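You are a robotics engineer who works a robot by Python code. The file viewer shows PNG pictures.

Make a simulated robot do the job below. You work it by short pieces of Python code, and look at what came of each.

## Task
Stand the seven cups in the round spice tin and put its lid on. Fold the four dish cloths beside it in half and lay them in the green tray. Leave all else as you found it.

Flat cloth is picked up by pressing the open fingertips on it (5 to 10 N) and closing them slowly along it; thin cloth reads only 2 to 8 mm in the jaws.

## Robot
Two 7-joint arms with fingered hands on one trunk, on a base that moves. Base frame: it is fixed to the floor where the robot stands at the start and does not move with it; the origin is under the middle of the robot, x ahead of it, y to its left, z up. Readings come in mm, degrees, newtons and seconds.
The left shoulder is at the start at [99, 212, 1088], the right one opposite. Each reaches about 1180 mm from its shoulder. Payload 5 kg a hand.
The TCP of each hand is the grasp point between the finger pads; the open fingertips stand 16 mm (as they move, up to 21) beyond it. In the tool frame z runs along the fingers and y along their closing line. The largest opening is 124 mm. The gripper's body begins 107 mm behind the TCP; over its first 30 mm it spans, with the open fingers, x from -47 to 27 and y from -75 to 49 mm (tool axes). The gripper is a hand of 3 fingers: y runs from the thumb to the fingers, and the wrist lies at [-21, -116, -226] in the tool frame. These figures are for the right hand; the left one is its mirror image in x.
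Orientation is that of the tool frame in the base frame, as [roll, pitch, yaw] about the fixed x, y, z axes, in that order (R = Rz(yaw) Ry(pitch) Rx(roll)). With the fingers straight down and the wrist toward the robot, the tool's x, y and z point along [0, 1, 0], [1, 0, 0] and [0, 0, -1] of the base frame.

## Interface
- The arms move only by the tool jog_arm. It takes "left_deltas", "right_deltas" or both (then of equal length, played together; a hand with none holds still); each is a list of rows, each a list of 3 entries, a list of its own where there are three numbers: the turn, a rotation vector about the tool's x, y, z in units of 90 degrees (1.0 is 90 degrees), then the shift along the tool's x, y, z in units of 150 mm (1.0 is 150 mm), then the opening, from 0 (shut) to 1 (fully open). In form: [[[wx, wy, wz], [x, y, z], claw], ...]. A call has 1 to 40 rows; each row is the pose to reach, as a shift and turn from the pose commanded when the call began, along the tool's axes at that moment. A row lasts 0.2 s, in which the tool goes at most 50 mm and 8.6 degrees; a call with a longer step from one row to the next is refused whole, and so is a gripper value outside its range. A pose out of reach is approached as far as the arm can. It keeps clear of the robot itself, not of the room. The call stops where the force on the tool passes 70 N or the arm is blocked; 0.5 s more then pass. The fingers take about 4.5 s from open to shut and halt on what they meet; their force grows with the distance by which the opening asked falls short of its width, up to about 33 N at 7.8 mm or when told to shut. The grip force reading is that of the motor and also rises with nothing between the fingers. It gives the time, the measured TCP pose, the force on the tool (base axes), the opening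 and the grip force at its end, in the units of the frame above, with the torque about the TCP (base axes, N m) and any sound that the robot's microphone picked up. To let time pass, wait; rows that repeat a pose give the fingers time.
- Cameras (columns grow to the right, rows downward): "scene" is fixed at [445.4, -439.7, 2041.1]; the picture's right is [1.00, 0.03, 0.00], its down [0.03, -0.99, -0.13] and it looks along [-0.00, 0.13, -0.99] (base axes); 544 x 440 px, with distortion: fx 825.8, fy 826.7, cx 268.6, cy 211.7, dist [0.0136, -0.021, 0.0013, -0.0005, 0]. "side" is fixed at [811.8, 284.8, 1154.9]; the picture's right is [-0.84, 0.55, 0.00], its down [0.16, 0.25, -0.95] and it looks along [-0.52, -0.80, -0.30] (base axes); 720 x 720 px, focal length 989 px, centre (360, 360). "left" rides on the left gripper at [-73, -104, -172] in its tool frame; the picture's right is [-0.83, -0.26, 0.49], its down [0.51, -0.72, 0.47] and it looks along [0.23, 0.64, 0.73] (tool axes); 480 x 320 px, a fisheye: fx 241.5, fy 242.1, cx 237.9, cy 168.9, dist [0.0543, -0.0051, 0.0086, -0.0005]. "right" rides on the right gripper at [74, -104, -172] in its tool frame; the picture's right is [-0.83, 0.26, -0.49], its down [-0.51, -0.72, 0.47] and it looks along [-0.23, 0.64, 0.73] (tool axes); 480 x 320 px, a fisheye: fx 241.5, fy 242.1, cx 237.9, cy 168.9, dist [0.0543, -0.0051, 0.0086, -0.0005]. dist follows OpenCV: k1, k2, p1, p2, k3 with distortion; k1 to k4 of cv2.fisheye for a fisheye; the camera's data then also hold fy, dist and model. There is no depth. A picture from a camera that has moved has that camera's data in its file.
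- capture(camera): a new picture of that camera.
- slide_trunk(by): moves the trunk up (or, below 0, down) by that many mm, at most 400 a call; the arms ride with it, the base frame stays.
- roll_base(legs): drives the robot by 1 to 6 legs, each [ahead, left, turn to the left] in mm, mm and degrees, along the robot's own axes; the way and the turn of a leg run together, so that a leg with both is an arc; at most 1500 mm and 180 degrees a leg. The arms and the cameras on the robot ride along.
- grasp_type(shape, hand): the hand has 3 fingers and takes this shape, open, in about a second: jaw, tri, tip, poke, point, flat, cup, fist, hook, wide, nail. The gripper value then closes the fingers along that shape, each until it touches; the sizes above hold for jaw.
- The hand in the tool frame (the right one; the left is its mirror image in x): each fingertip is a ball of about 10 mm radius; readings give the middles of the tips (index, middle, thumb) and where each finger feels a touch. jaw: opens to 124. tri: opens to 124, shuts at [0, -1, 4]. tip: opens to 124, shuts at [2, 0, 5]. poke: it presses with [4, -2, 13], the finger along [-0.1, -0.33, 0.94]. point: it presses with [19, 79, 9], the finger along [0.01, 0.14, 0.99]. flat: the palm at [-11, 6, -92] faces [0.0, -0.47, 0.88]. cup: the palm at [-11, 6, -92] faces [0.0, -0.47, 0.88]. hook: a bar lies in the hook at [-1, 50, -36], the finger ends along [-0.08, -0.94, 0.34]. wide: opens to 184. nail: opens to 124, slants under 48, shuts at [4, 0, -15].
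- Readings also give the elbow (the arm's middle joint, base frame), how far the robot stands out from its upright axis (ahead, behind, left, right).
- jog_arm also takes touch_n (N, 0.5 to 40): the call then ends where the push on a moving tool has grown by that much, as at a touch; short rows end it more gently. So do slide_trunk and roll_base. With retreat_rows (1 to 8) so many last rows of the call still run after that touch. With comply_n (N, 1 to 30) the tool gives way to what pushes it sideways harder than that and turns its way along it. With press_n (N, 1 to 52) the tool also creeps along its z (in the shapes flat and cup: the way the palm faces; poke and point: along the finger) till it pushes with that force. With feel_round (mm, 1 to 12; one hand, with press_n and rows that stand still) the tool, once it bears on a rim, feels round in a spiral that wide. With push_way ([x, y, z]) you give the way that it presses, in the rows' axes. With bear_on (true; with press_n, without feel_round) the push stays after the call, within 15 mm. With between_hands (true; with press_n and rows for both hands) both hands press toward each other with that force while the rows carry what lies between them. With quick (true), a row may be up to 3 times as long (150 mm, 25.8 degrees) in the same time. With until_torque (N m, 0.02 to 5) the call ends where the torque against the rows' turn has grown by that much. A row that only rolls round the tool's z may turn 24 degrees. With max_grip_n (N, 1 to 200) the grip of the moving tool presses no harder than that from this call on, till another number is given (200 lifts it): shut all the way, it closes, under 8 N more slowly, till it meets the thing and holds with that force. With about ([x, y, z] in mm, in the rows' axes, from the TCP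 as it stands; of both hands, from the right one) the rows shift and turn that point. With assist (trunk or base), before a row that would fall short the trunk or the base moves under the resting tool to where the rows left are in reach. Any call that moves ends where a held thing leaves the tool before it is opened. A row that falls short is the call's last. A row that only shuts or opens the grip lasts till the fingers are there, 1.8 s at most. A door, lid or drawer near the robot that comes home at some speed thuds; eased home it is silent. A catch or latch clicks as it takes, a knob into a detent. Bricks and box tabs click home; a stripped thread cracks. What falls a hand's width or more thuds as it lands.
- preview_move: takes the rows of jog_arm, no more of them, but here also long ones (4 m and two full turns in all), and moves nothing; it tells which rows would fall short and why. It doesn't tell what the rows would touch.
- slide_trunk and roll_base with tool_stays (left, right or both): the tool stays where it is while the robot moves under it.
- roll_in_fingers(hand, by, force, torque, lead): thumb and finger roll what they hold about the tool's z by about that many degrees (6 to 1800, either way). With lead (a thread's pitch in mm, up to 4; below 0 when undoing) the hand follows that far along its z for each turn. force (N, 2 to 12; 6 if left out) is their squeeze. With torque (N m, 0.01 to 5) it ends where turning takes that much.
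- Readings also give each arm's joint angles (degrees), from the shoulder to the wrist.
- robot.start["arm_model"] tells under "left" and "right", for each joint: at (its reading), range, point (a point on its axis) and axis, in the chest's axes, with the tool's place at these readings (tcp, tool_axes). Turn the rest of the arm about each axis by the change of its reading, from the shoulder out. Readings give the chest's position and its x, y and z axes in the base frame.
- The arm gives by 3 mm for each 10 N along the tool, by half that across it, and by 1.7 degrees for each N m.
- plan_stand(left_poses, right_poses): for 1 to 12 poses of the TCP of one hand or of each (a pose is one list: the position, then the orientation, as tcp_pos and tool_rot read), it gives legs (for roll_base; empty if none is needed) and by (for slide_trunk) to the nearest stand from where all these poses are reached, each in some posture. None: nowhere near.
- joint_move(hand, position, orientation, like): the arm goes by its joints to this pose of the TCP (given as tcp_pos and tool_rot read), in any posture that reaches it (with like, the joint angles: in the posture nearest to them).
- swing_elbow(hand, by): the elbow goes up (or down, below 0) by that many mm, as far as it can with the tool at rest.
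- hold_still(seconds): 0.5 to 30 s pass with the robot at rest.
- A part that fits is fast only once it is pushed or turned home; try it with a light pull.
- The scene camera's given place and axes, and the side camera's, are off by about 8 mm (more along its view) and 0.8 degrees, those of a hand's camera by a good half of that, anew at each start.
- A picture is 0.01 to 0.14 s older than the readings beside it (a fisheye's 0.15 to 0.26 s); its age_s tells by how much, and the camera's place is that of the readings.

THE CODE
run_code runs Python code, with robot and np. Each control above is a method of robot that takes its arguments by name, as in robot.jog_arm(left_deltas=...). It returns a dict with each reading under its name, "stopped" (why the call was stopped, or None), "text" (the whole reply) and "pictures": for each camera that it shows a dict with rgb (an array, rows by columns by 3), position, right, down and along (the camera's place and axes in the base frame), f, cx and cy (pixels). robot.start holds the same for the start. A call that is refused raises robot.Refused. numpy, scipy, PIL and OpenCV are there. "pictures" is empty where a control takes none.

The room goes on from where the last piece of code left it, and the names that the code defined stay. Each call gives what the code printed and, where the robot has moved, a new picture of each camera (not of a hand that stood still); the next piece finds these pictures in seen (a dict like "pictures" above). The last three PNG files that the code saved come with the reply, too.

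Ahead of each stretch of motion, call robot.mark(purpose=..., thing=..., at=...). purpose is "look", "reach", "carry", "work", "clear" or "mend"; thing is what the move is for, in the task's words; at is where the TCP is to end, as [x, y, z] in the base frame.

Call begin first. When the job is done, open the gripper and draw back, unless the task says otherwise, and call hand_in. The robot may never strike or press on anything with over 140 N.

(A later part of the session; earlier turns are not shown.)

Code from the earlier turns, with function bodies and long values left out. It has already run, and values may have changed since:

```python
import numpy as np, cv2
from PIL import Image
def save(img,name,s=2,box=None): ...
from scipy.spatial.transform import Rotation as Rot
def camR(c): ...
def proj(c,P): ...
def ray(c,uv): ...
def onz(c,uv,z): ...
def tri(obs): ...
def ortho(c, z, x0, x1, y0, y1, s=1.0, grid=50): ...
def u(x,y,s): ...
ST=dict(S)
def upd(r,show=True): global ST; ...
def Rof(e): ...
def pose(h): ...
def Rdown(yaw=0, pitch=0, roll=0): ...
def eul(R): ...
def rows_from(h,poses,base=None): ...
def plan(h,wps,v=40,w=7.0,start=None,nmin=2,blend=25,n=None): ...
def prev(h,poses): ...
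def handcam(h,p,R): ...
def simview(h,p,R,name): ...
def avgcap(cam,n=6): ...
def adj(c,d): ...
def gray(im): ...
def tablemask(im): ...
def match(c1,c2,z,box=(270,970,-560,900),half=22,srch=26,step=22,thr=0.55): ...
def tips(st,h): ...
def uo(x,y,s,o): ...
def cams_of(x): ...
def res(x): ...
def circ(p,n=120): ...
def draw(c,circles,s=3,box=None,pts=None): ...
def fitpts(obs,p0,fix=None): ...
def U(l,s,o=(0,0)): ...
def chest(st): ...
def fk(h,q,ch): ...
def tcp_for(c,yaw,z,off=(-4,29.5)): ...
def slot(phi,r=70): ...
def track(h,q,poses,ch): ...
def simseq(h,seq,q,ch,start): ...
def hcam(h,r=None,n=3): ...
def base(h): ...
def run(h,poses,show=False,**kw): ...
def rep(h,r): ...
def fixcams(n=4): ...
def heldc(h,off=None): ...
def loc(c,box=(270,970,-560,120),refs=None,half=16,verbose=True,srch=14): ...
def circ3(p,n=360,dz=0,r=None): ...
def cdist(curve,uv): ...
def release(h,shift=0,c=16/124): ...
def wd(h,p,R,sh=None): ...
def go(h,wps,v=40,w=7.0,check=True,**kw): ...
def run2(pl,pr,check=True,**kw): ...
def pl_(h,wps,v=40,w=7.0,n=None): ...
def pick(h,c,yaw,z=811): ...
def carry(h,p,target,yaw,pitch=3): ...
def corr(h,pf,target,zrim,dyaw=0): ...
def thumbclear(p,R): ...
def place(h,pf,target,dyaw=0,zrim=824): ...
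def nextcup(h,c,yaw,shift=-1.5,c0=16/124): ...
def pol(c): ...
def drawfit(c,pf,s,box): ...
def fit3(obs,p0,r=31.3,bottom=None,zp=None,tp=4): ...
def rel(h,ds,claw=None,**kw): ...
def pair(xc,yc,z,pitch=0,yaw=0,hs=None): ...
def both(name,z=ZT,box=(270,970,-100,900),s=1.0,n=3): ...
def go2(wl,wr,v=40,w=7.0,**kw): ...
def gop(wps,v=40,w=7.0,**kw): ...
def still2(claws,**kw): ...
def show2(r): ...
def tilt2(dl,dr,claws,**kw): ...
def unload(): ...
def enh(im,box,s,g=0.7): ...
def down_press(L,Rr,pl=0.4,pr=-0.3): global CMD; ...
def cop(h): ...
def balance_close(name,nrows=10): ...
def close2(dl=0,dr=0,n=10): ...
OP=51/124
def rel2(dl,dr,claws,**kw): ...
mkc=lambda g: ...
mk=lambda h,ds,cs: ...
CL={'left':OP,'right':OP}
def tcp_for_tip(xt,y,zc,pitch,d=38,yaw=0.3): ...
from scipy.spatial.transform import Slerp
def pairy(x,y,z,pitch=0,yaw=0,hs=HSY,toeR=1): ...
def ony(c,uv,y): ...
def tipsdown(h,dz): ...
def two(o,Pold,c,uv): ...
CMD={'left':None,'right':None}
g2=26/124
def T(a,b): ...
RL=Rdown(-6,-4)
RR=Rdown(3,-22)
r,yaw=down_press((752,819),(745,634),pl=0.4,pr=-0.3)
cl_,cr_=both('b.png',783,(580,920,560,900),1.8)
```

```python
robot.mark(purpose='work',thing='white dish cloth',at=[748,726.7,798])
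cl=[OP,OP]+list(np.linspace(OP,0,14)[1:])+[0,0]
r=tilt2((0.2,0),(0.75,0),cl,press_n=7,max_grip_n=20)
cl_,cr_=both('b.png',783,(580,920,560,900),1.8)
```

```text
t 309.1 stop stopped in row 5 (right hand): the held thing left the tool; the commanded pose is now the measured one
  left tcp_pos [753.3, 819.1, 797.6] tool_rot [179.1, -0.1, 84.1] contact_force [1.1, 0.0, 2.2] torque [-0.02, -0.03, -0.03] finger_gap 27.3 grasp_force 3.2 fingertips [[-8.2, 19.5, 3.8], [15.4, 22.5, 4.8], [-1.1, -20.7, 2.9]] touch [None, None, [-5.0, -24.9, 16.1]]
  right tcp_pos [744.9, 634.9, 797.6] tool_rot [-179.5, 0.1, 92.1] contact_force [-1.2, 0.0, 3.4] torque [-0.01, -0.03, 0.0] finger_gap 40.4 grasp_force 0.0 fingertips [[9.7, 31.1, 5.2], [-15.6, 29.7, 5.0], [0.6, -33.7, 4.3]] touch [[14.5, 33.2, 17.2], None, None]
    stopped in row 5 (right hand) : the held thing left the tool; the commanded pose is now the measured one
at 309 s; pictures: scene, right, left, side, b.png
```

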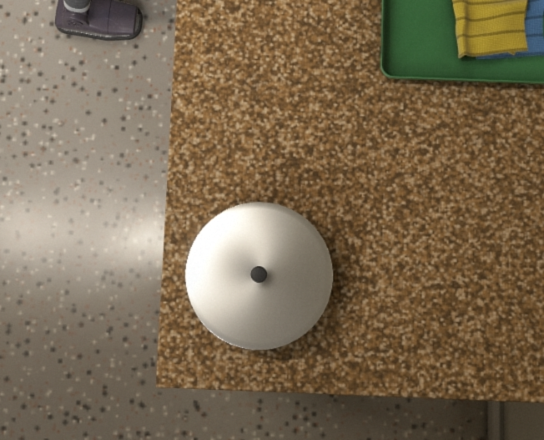

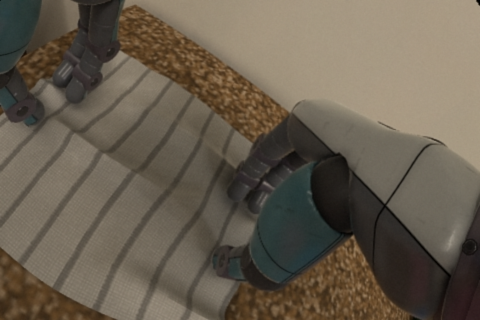

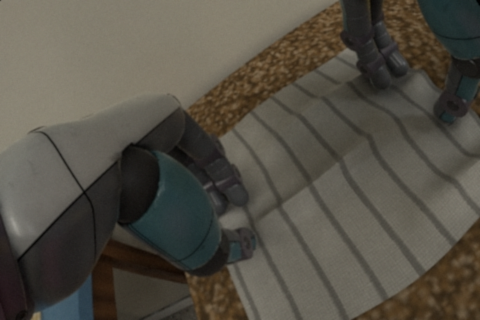

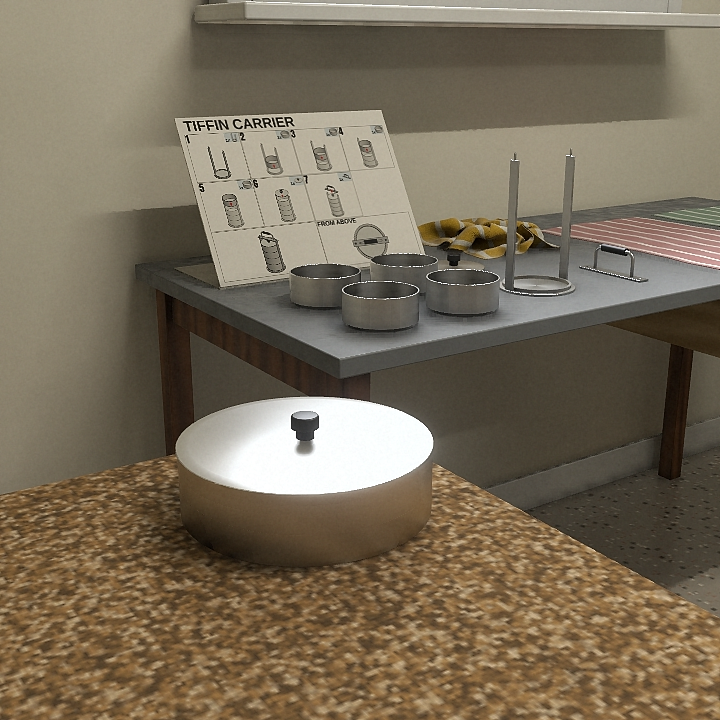

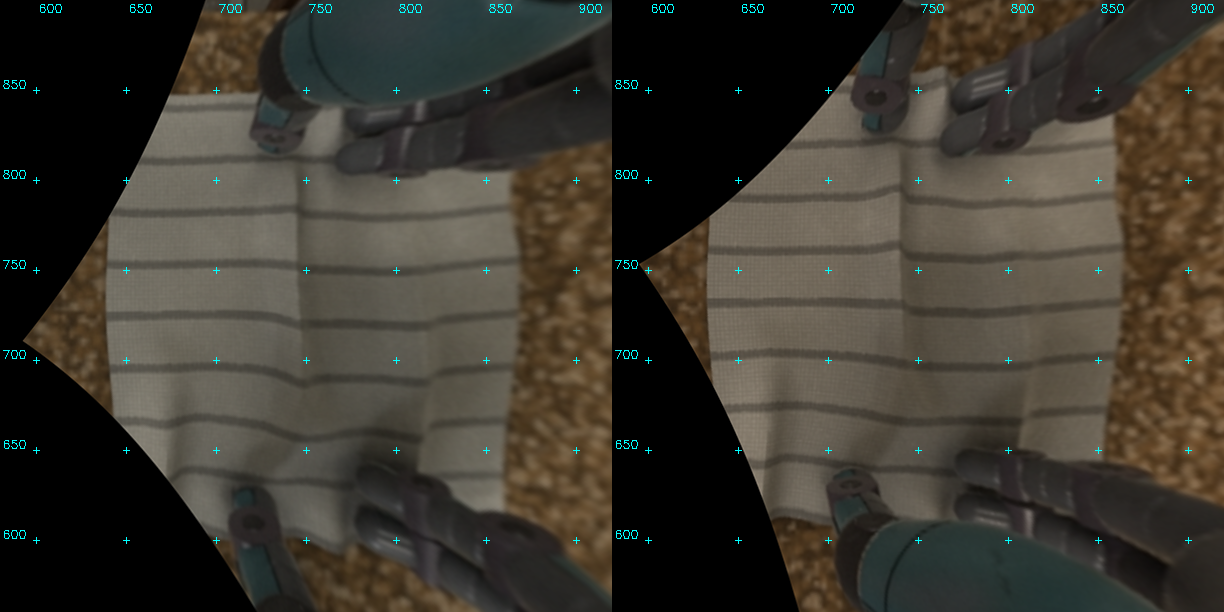

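```python
def close_from(n=9,**kw):
    gl=ST['left_finger_gap']/124; gr=ST['right_finger_gap']/124
    mk=lambda g:[[[0,0,0],[0,0,0],float(c)] for c in list(np.linspace(g,0,n+1)[1:])+[0,0]]
    r=robot.jog_arm(left_deltas=mk(gl),right_deltas=mk(gr),**kw); upd(r,False)
    for h in('left','right'): CL[h]=0; CMD[h]=None
    show2(r); return r
r=close_from(8,press_n=5,max_grip_n=20)
cl_,cr_=both('b.png',783,(580,920,560,900),1.8)
```

```text
t 314.6 stop None
  left tcp_pos [753.6, 819.3, 796.6] tool_rot [179.1, -0.1, 84.1] contact_force [1.7, -0.8, 4.9] torque [-0.01, -0.07, -0.01] finger_gap 4.3 grasp_force 20.1 fingertips [[-9.8, 9.3, 3.3], [14.9, 9.2, 3.1], [-1.1, -2.8, 0.2]] touch None
  right tcp_pos [745.0, 634.8, 796.4] tool_rot [-179.6, 0.0, 92.1] contact_force [0.3, 1.5, 5.3] torque [0.0, -0.07, 0.01] finger_gap 7.3 grasp_force 20.3 fingertips [[8.8, 12.8, 3.8], [-16.4, 11.6, 3.7], [0.8, -5.4, 1.9]] touch [[13.3, 13.3, 15.1], None, None]
at 315 s; pictures: scene, right, left, side, b.png
```

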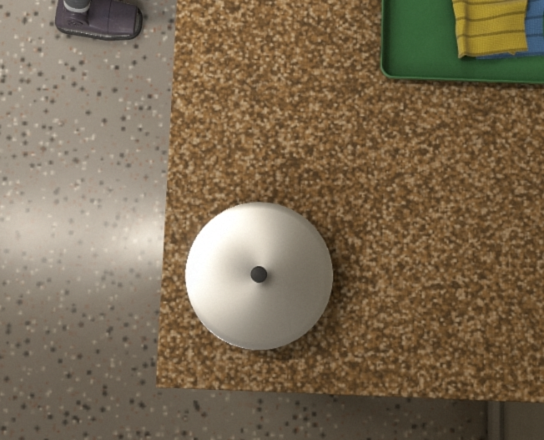

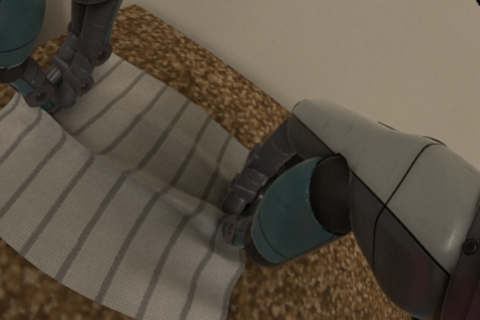

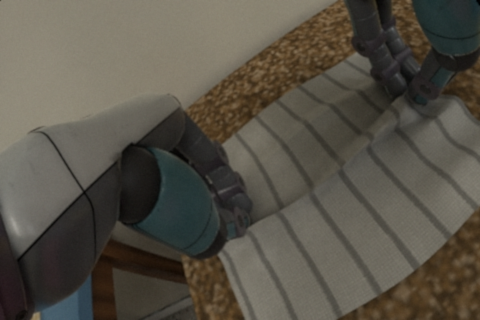

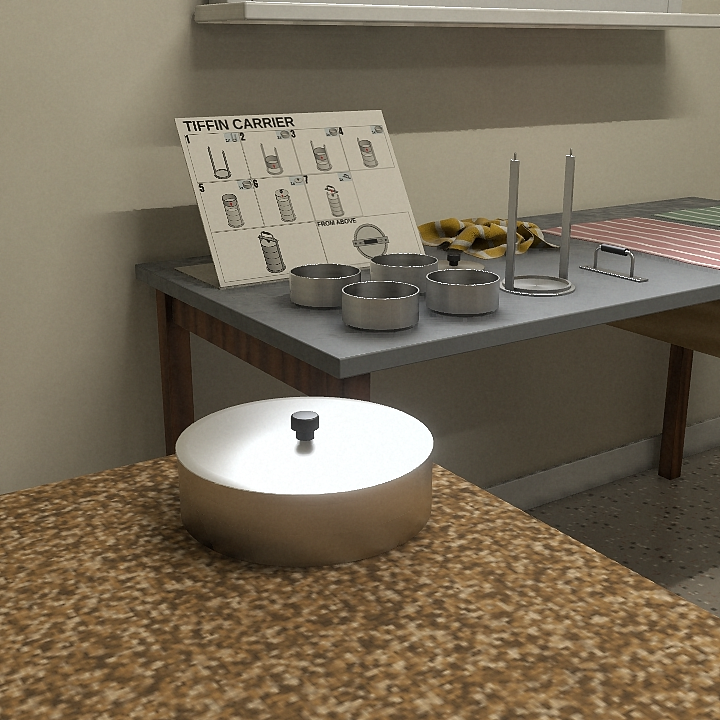

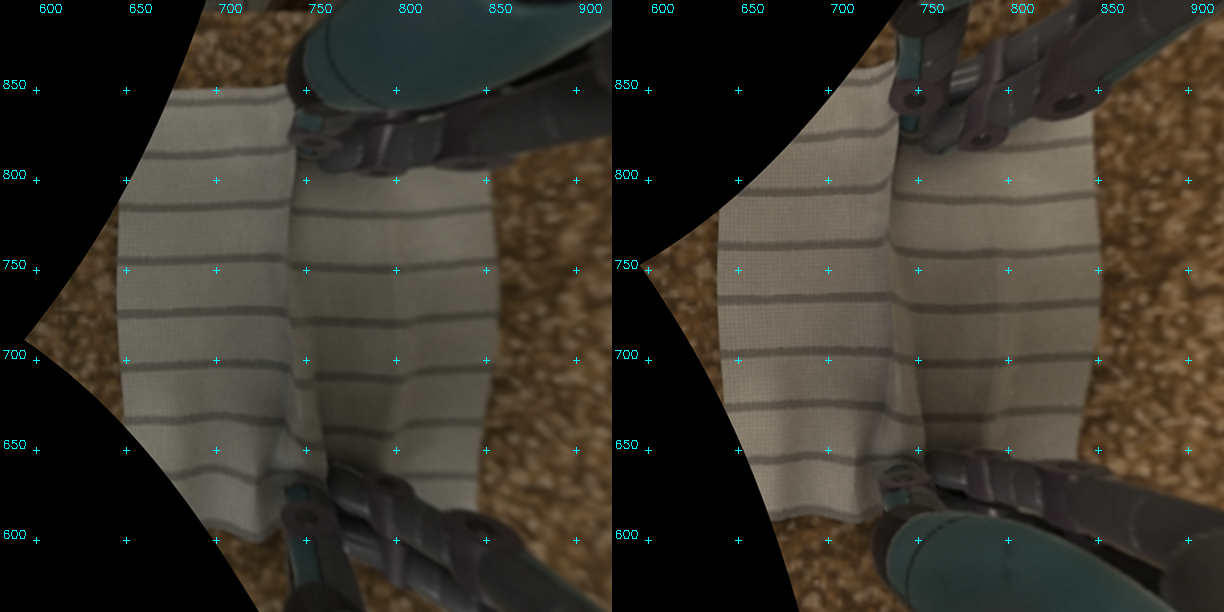

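```python
br=lambda a,k=1.5:np.clip(a*k,0,255).astype(np.uint8)
cl_=hcam('left',n=6); cr_=hcam('right',n=6)
A=cv2.resize(br(cl_['rgb'][150:290,180:320]),None,fx=5,fy=5,interpolation=cv2.INTER_CUBIC); B=cv2.resize(br(cr_['rgb'][30:170,0:140]),None,fx=5,fy=5,interpolation=cv2.INTER_CUBIC)
Image.fromarray(np.concatenate([A,B],1)).save('l.png')
A=cv2.resize(br(cl_['rgb'][40:180,340:480]),None,fx=5,fy=5,interpolation=cv2.INTER_CUBIC); B=cv2.resize(br(cr_['rgb'][160:300,160:300]),None,fx=5,fy=5,interpolation=cv2.INTER_CUBIC)
Image.fromarray(np.concatenate([A,B],1)).save('r.png')
```

```text
at 315 s; pictures: l.png, r.png
```

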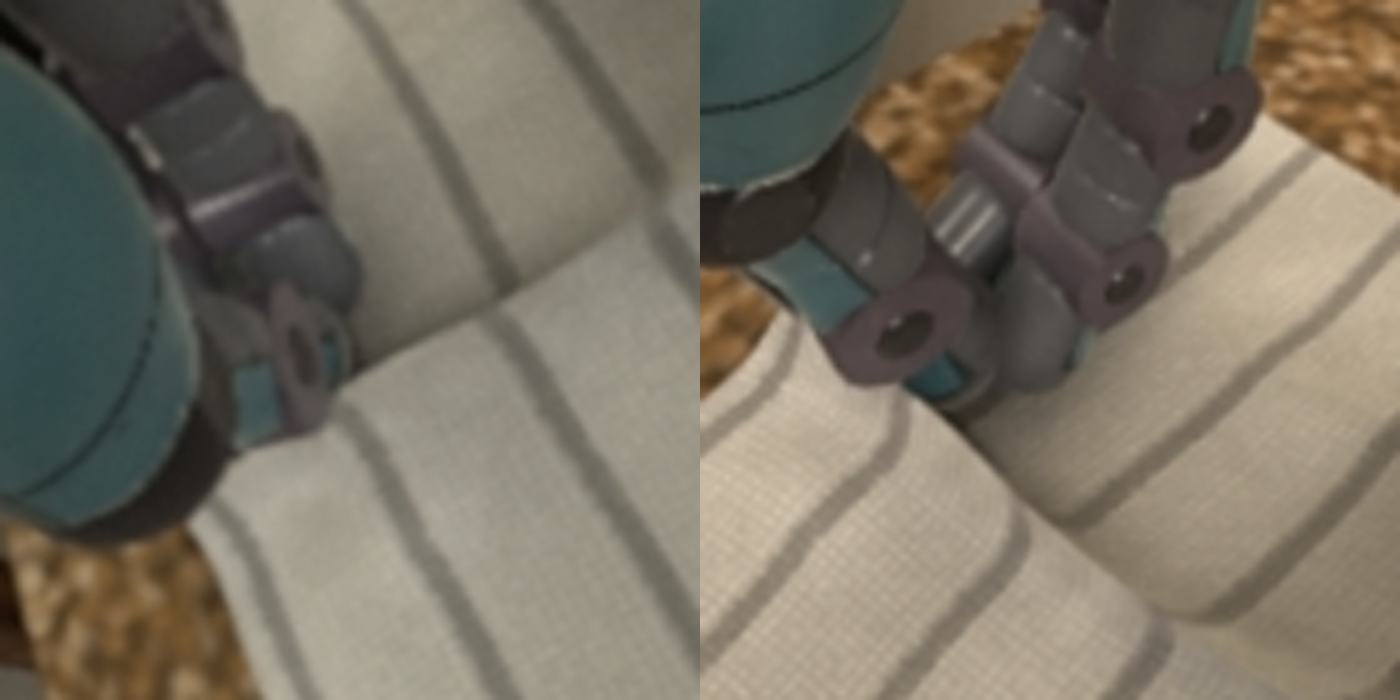

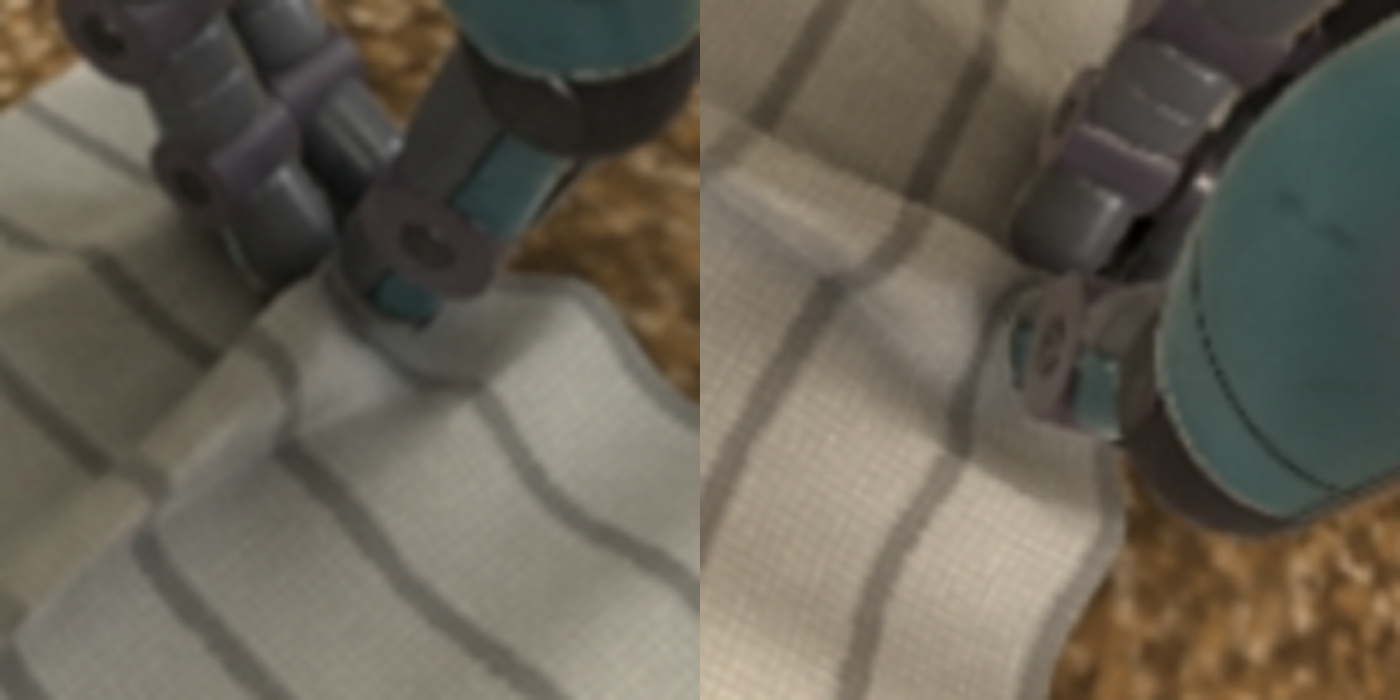

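```python
robot.mark(purpose='mend',thing='white dish cloth',at=[753,819,828])
p,R=pose('left'); CMD['left']=(p+[0,0,-1.5],R)
go('left',[(np.array([753,819,828.]),Rdown(-6,0),0)],v=9)
cl_,cr_=both('b.png',783,(580,920,560,900),1.8)
```

```text
left t 316.4 stop stopped in row 5 (left hand): the held thing left the tool; the commanded pose is now the measured one pos [753.4, 818.9, 824.8] rot [-179.9, 0.0, 84.1] F [-0.1, 0.2, -0.1] gap 0.0 grip 19.7 tips [[-8.6, 7.0, 3.9], [14.8, 3.3, 4.0], [0.7, -4.9, 2.4]] elbow [222.0, 980.0, 1121.9]
    stopped in row 5 (left hand) : the held thing left the tool; the commanded pose is now the measured one
at 316 s; pictures: scene, left, side, b.png
```

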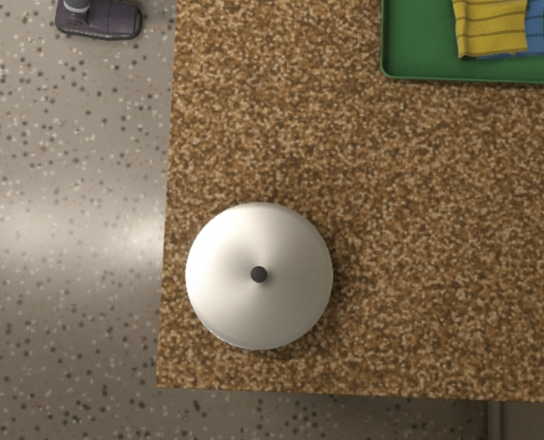

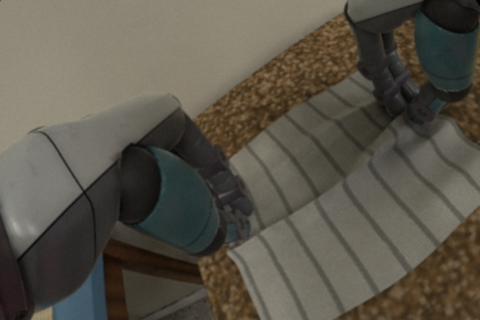

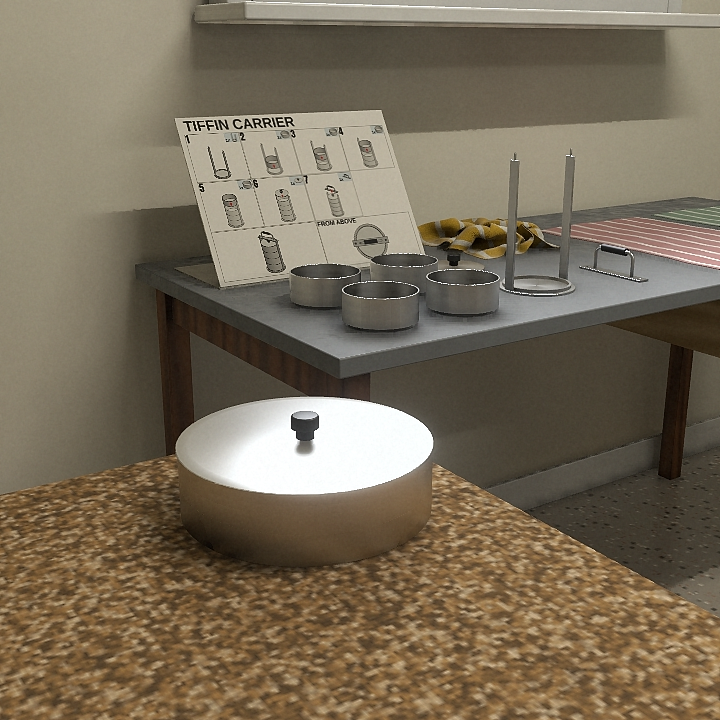

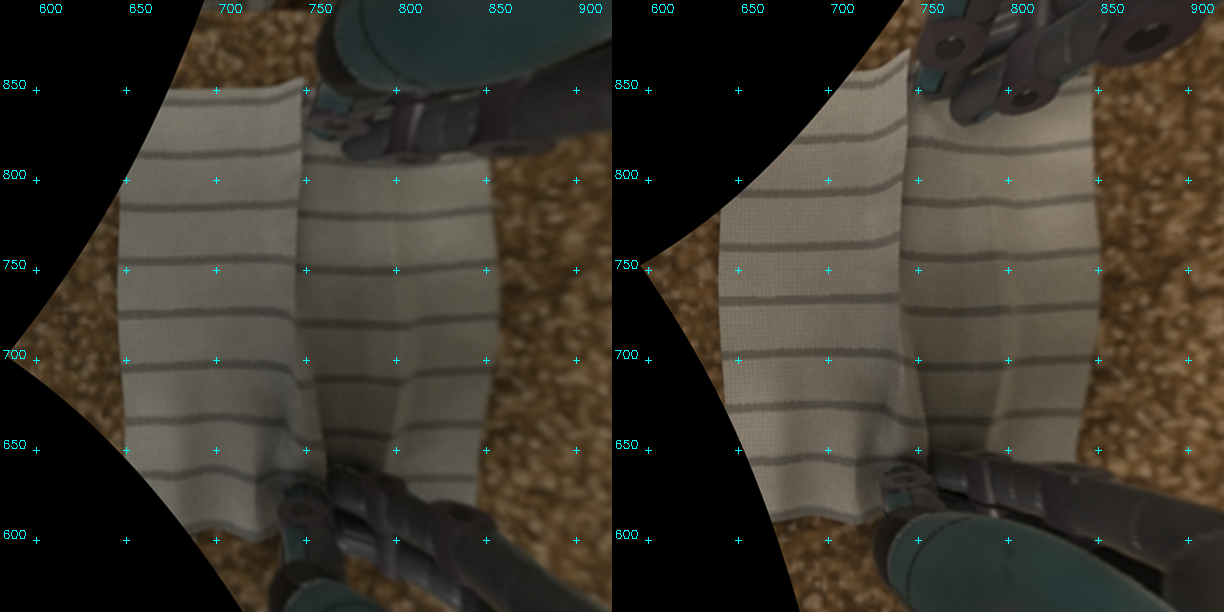

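```python
robot.mark(purpose='mend',thing='white dish cloth',at=[763,819,806])
OPL=49/124; CMD['left']=None; CL['left']=0
p,R=tcp_for_tip(763,816,797.5,-14,d=34.5,yaw=-5); print(p)
go('left',[(np.array([745,819,832.]),Rdown(-5,-7),OPL*0.6,3),(p+[0,0,18],R,OPL,4),(p,R,OPL,6)],v=5,w=3)
r=robot.jog_arm(left_deltas=[[[0,0,0],[0,0,0],OPL]]*3,press_n=3.5); upd(r,False); CMD['left']=None; show2(r)
p0,R0=pose('left')
rows=[[[0,0,0],(R0.inv().apply([34*k/8,0,0])/150).tolist(),OPL] for k in range(1,9)]
r=robot.jog_arm(left_deltas=rows,press_n=3.5); upd(r,False); CMD['left']=None; show2(r)
cl_,cr_=both('b.png',783,(580,920,560,900),1.8)
```

```text
[730.8 818.8 810.4]
left t 319.3 stop None pos [730.6, 818.8, 810.1] rot [-166.1, -0.1, 85.0] F [0.0, 0.2, -0.1] gap 49.4 grip 0.2 tips [[-8.1, 33.3, 4.3], [15.7, 34.1, 4.7], [0.2, -34.6, 2.2]] elbow [251.8, 962.0, 1122.2]
t 320.4 stop None
  left tcp_pos [729.8, 818.4, 806.3] tool_rot [-166.2, -0.1, 85.0] contact_force [0.8, -0.2, 2.5] torque [-0.05, -0.09, -0.03] finger_gap 49.6 grasp_force 0.2 fingertips [[-8.6, 33.3, 4.5], [16.1, 33.6, 4.6], [0.2, -34.6, 2.2]] touch None
  right tcp_pos [745.3, 634.5, 796.7] tool_rot [-179.6, -0.1, 92.1] contact_force [0.7, 0.8, 2.2] torque [-0.05, -0.01, -0.02] finger_gap 7.0 grasp_force 20.3 fingertips [[8.8, 12.8, 3.8], [-14.6, 11.9, 3.7], [0.8, -5.4, 1.9]] touch [[12.5, 12.2, 14.9], None, None]
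t 322.6 stop None
  left tcp_pos [761.2, 819.1, 805.2] tool_rot [-166.2, 0.0, 84.9] contact_force [-5.7, 0.4, 7.7] torque [-0.12, -0.13, -0.05] finger_gap 49.5 grasp_force 0.1 fingertips [[-8.5, 31.6, 4.9], [16.1, 34.1, 4.9], [0.6, -36.6, 3.4]] touch [[-13.8, 34.2, 16.3], None, None]
  right tcp_pos [744.5, 634.7, 796.7] tool_rot [-179.6, 0.0, 92.1] contact_force [0.9, 0.6, 1.0] torque [-0.06, 0.03, -0.02] finger_gap 7.0 grasp_force 20.0 fingertips [[8.8, 12.8, 3.8], [-14.6, 11.9, 3.7], [0.8, -5.4, 1.9]] touch None
at 323 s; pictures: scene, left, side, b.png
```

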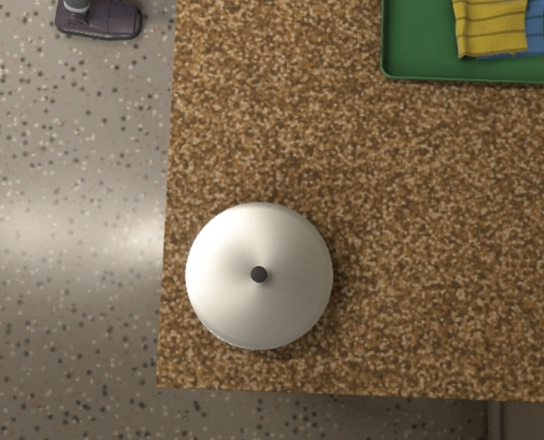

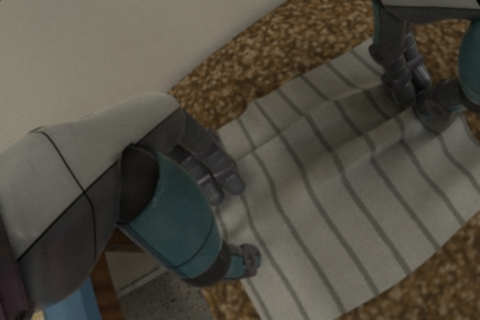

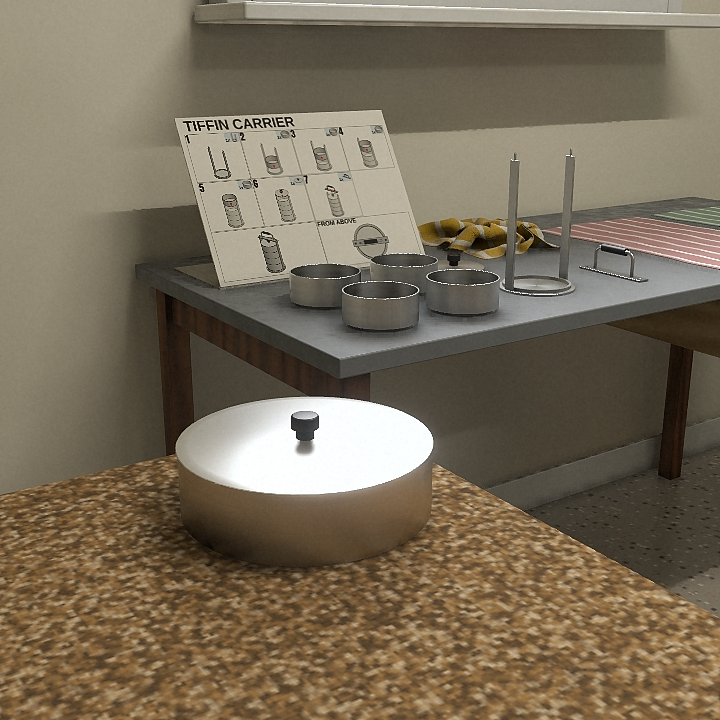

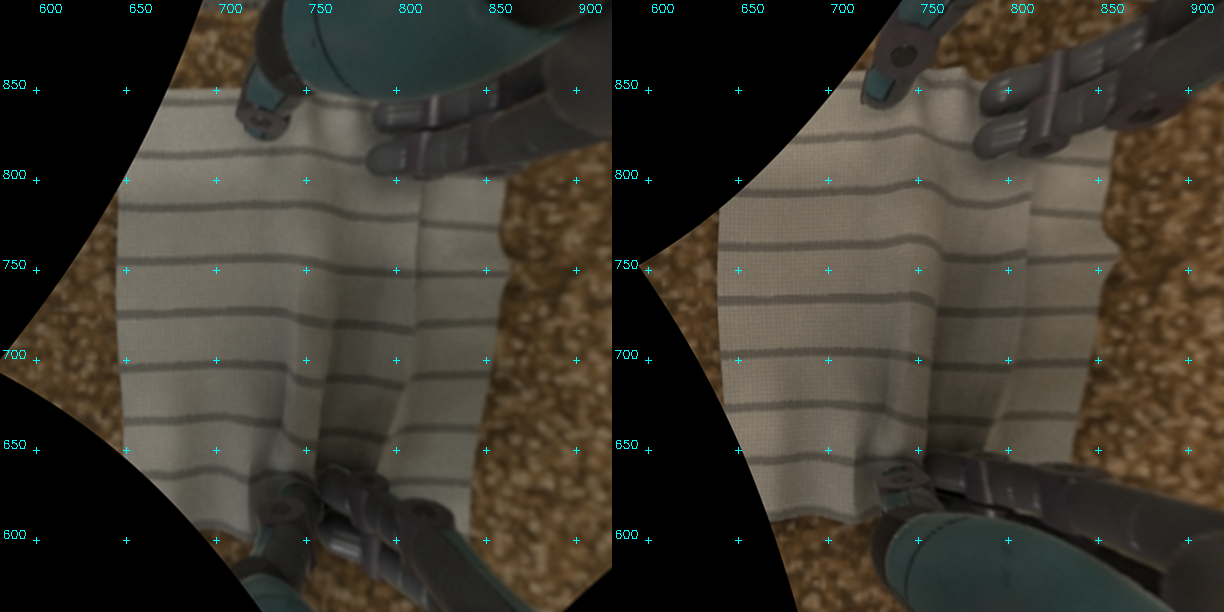

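```python
robot.mark(purpose='work',thing='white dish cloth',at=[761,819,798])
p0,R0=pose('left'); tip=p0+R0.apply([4,33,4.8])
R1=Rdown(-5,0.3); sl=Slerp([0,1],Rot.concatenate([R0,R1]))
ts=[0.25,0.5,0.75,0.92,1,1]; gs=[47.5,46,45,44,44,44]
ps=[(tip-sl(t).apply([4,33-(49.5-g_)/2,4.8]),sl(t),g_/124) for t,g_ in zip(ts,gs)]
CMD['left']=None
r=run('left',ps,press_n=4.5); show2(r); print(cop('left'))
cl_,cr_=both('b.png',783,(580,920,560,900),1.8)
```

```text
left t 324.3 stop None pos [763.8, 819.2, 798.0] rot [179.6, -0.3, 84.9] F [-0.7, 0.1, 3.2] gap 45.0 grip 0.2 tips [[-8.5, 31.6, 4.9], [16.7, 30.8, 4.4], [0.4, -32.9, 3.2]] elbow [228.9, 965.2, 1104.0]
t 324.3 stop None
  left tcp_pos [763.8, 819.2, 798.0] tool_rot [179.6, -0.3, 84.9] contact_force [-0.7, 0.1, 3.2] torque [0.0, -0.01, 0.02] finger_gap 45.0 grasp_force 0.2 fingertips [[-8.5, 31.6, 4.9], [16.7, 30.8, 4.4], [0.4, -32.9, 3.2]] touch None
  right tcp_pos [745.1, 634.5, 796.7] tool_rot [-179.6, 0.0, 92.1] contact_force [0.2, 0.3, 1.4] torque [0.0, -0.01, 0.01] finger_gap 7.0 grasp_force 19.6 fingertips [[8.8, 12.8, 3.8], [-14.6, 11.9, 3.7], [0.8, -5.4, 1.9]] touch None
(np.float64(6.489321102945032), np.float64(3.204612043698354))
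at 324 s; pictures: scene, left, side, b.png
```

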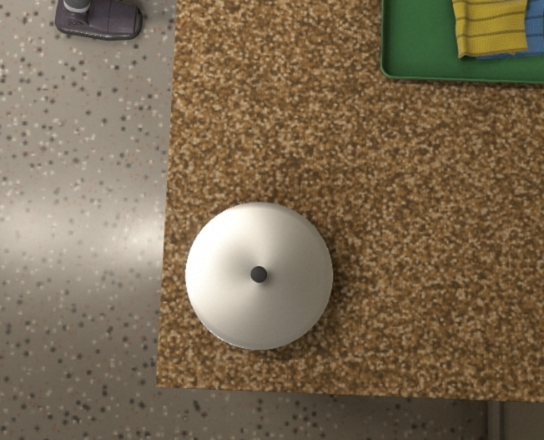

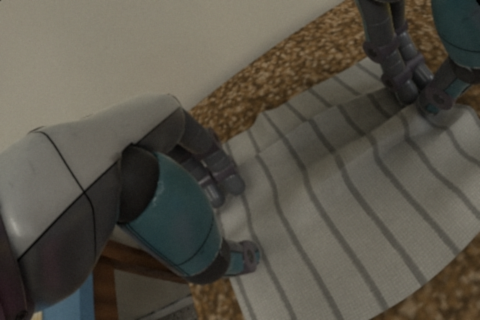

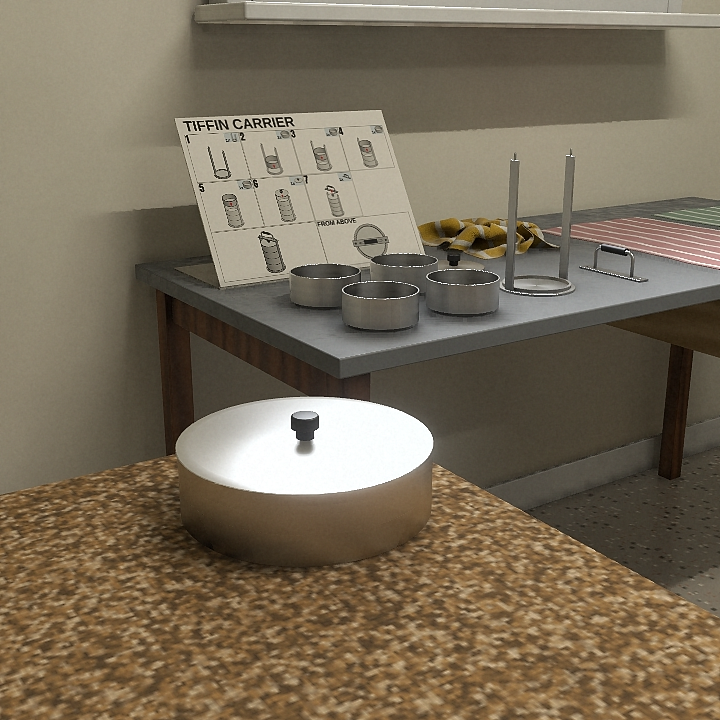

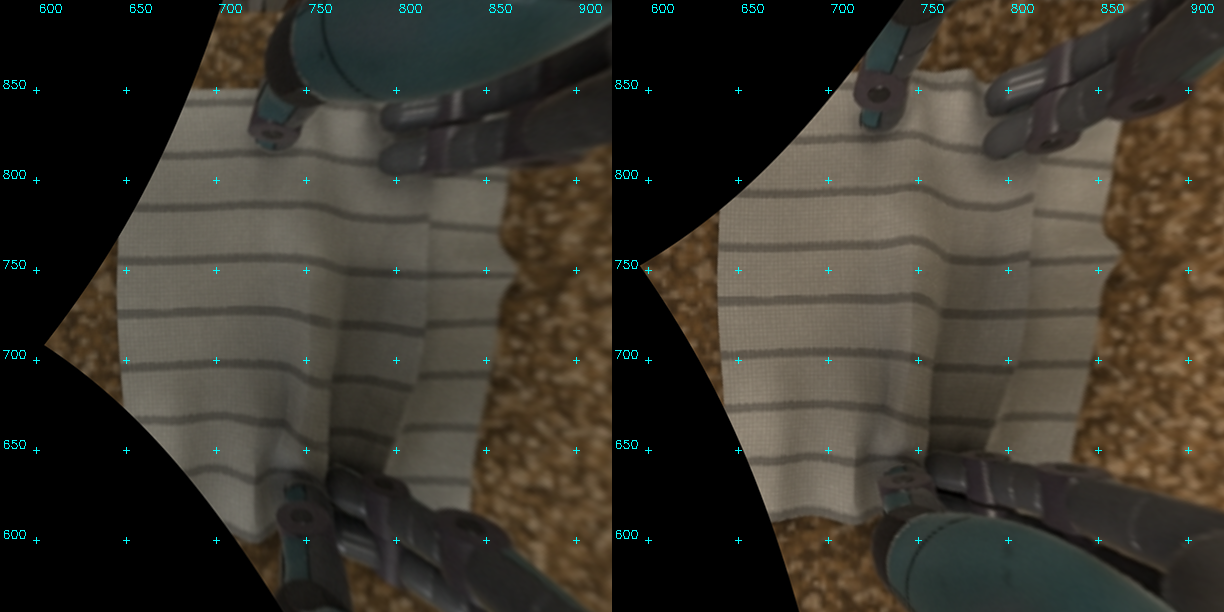

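```python
g=45/124
cl=[g]+list(np.linspace(g,0,12)[1:])+[0,0]
r=robot.jog_arm(left_deltas=[[[0,0,0],[0,0,0],float(c)] for c in cl],press_n=5,max_grip_n=20); upd(r,False); CL['left']=0; CMD['left']=None; show2(r)
cl_,cr_=both('b.png',783,(580,920,560,900),1.8)
```

```text
t 329.2 stop None
  left tcp_pos [765.0, 817.9, 798.2] tool_rot [179.6, -0.3, 84.9] contact_force [0.2, -1.4, 6.2] torque [0.0, 0.02, 0.0] finger_gap 5.1 grasp_force 20.2 fingertips [[-9.5, 9.7, 3.9], [14.7, 11.5, 3.2], [-1.7, -3.1, 1.6]] touch None
  right tcp_pos [745.0, 634.4, 796.8] tool_rot [-179.6, 0.0, 92.1] contact_force [0.6, 0.4, 1.1] torque [-0.04, 0.03, 0.0] finger_gap 7.0 grasp_force 19.8 fingertips [[8.8, 12.8, 3.8], [-14.6, 11.9, 3.7], [0.8, -5.4, 1.9]] touch None
at 329 s; pictures: scene, left, side, b.png
```

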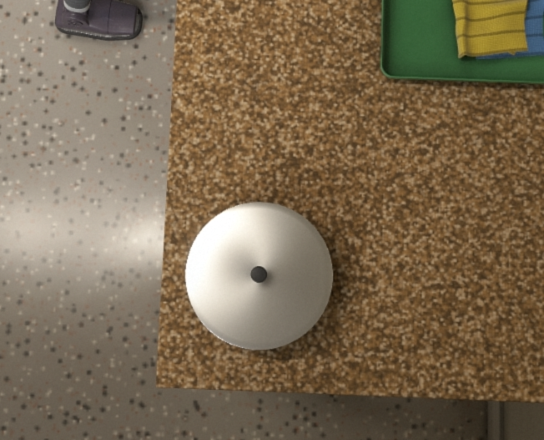

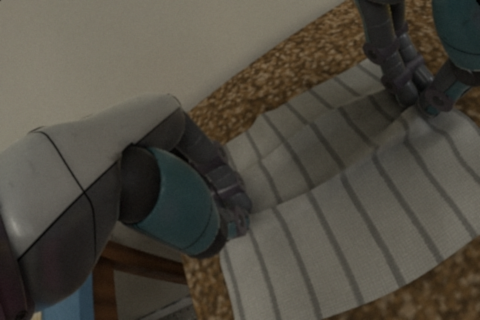

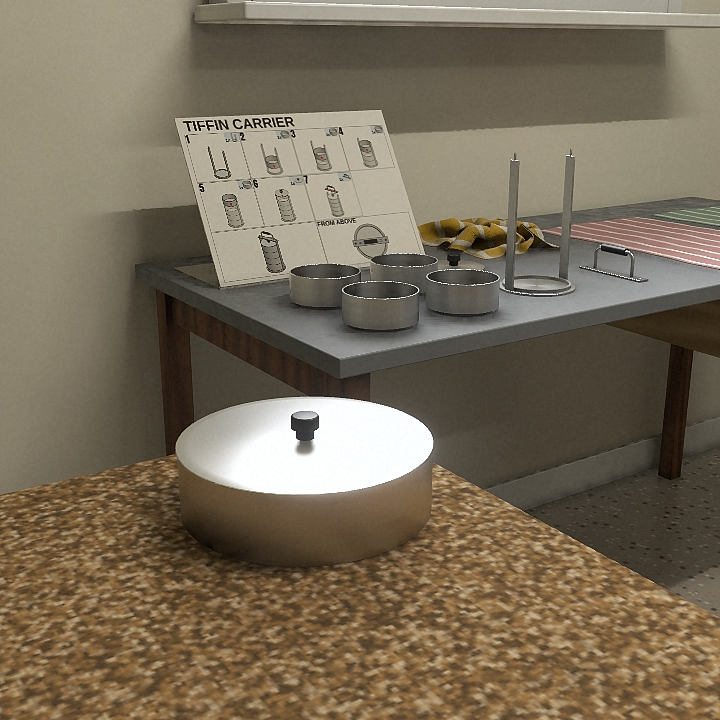

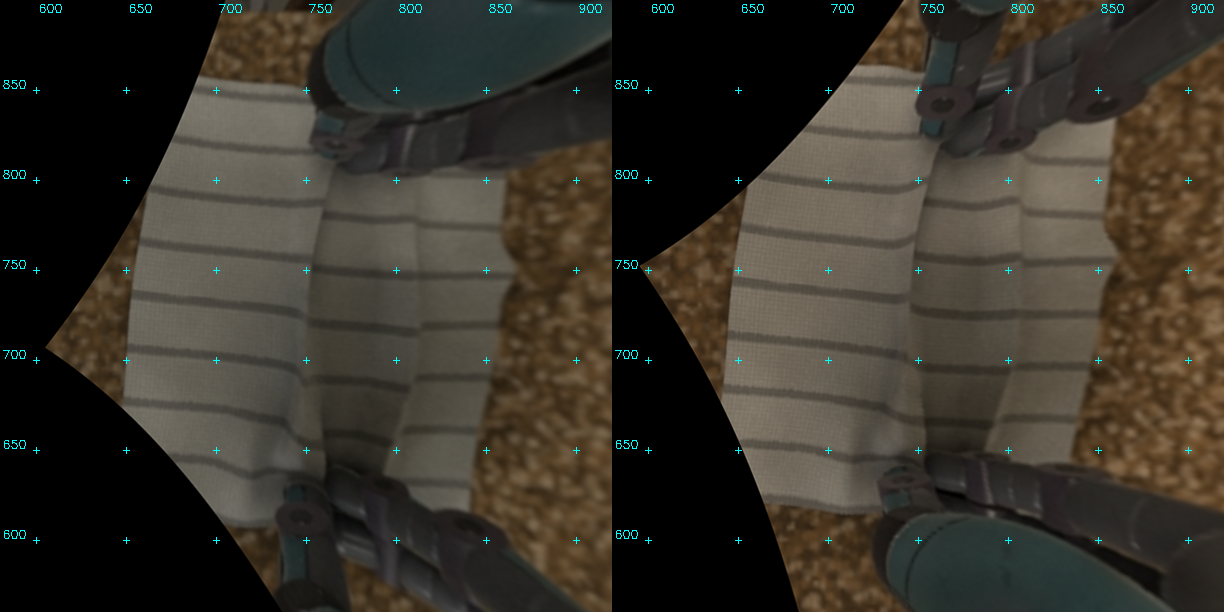

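```python
cl_=hcam('left',n=6); cr_=hcam('right',n=6)
A=cv2.resize(br(cl_['rgb'][150:290,180:320]),None,fx=5,fy=5,interpolation=cv2.INTER_CUBIC); B=cv2.resize(br(cr_['rgb'][30:170,0:140]),None,fx=5,fy=5,interpolation=cv2.INTER_CUBIC)
Image.fromarray(np.concatenate([A,B],1)).save('l.png')
```

```text
at 329 s; pictures: l.png
```

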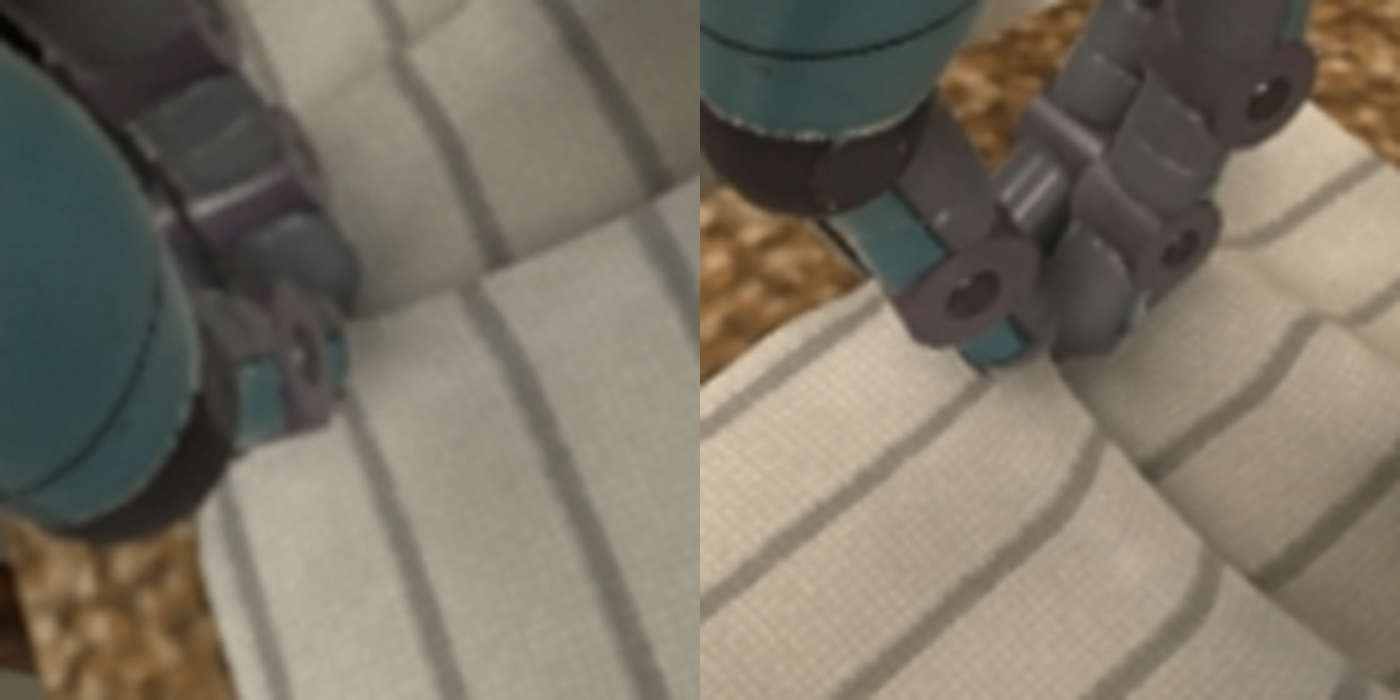

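```python
unload()
r=go2([(np.array([763,818,823.]),Rdown(-5,0),0)],[(np.array([747,634.5,823.]),Rdown(2,0),0)],v=6)
cl_,cr_=both('b.png',783,(580,920,560,900),1.8)
```

```text
left t 330.9 stop stopped in row 6 (left hand): the held thing left the tool; the commanded pose is now the measured one pos [761.8, 819.0, 819.4] rot [-179.9, 0.1, 85.2] F [-0.1, 0.1, -0.3] gap 1.5 grip 0.1 tips [[-9.2, 11.0, 5.2], [14.7, 9.1, 3.9], [-0.1, -8.4, 2.1]] elbow [228.1, 970.9, 1112.0]
    stopped in row 6 (left hand) : the held thing left the tool; the commanded pose is now the measured one
right pos [746.8, 635.1, 820.1] rot [-179.6, 0.0, 92.2] F [0.1, 0.1, 0.3] gap 7.0 grip 19.8 tips [[8.8, 12.8, 3.8], [-14.6, 11.9, 3.7], [0.8, -5.4, 1.9]] elbow [420.0, 223.1, 1081.9]
at 331 s; pictures: scene, right, left, side, b.png
```

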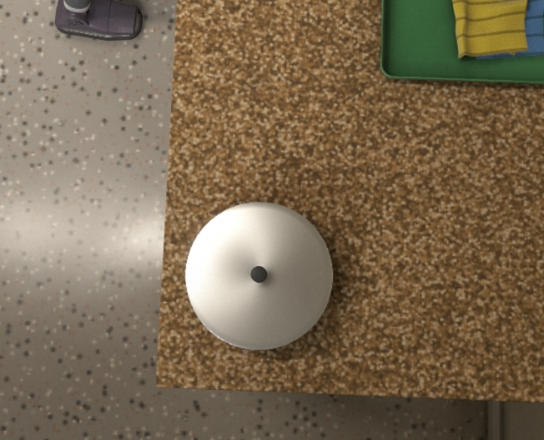

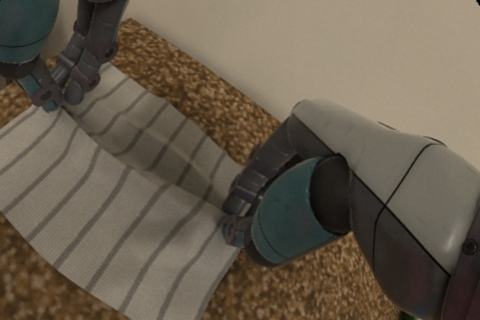

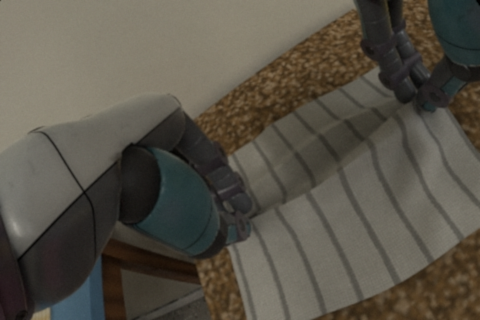

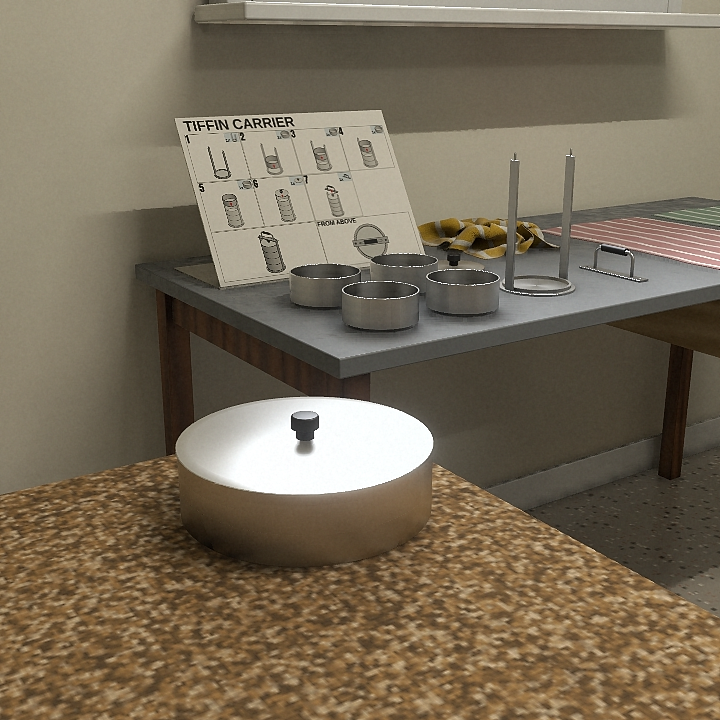

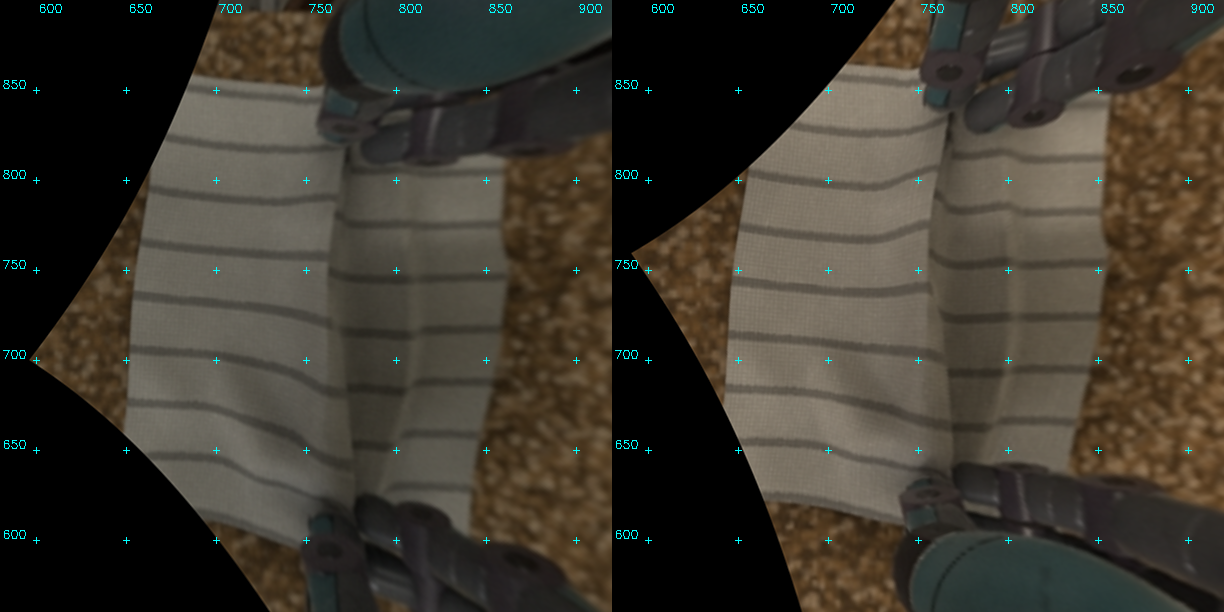

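```python
robot.mark(purpose='mend',thing='white dish cloth',at=[755,812,855])
CMD={'left':None,'right':None}; CL['left']=1.5/124; CL['right']=0
r=go2([(np.array([757,815,858.]),Rdown(-6,-4),g2)],[(np.array([750,638,868.]),Rdown(4,3),0)],v=7)
cl_,cr_=both('b.png',783,(580,920,560,900),1.8)
save(br(cl_['rgb'],1.3),'l.png',4,(190,50,480,320)); save(br(cr_['rgb'],1.3),'r.png',4,(0,50,290,320))
```

```text
left t 333.2 stop None pos [756.4, 815.4, 857.6] rot [-175.9, 0.0, 83.9] F [-0.1, 0.2, -0.1] gap 25.3 grip 0.0 tips [[-9.6, 22.1, 4.8], [16.3, 21.9, 5.1], [-0.2, -23.9, 3.3]] elbow [237.0, 975.1, 1128.0]
right pos [750.0, 638.5, 868.0] rot [177.2, 0.1, 94.1] F [0.0, 0.3, -0.2] gap 7.0 grip 20.2 tips [[8.8, 12.8, 3.8], [-14.6, 11.9, 3.7], [0.8, -5.4, 1.9]] elbow [428.2, 212.1, 1094.0]
at 333 s; pictures: scene, right, left, side, b.png, l.png, r.png
```

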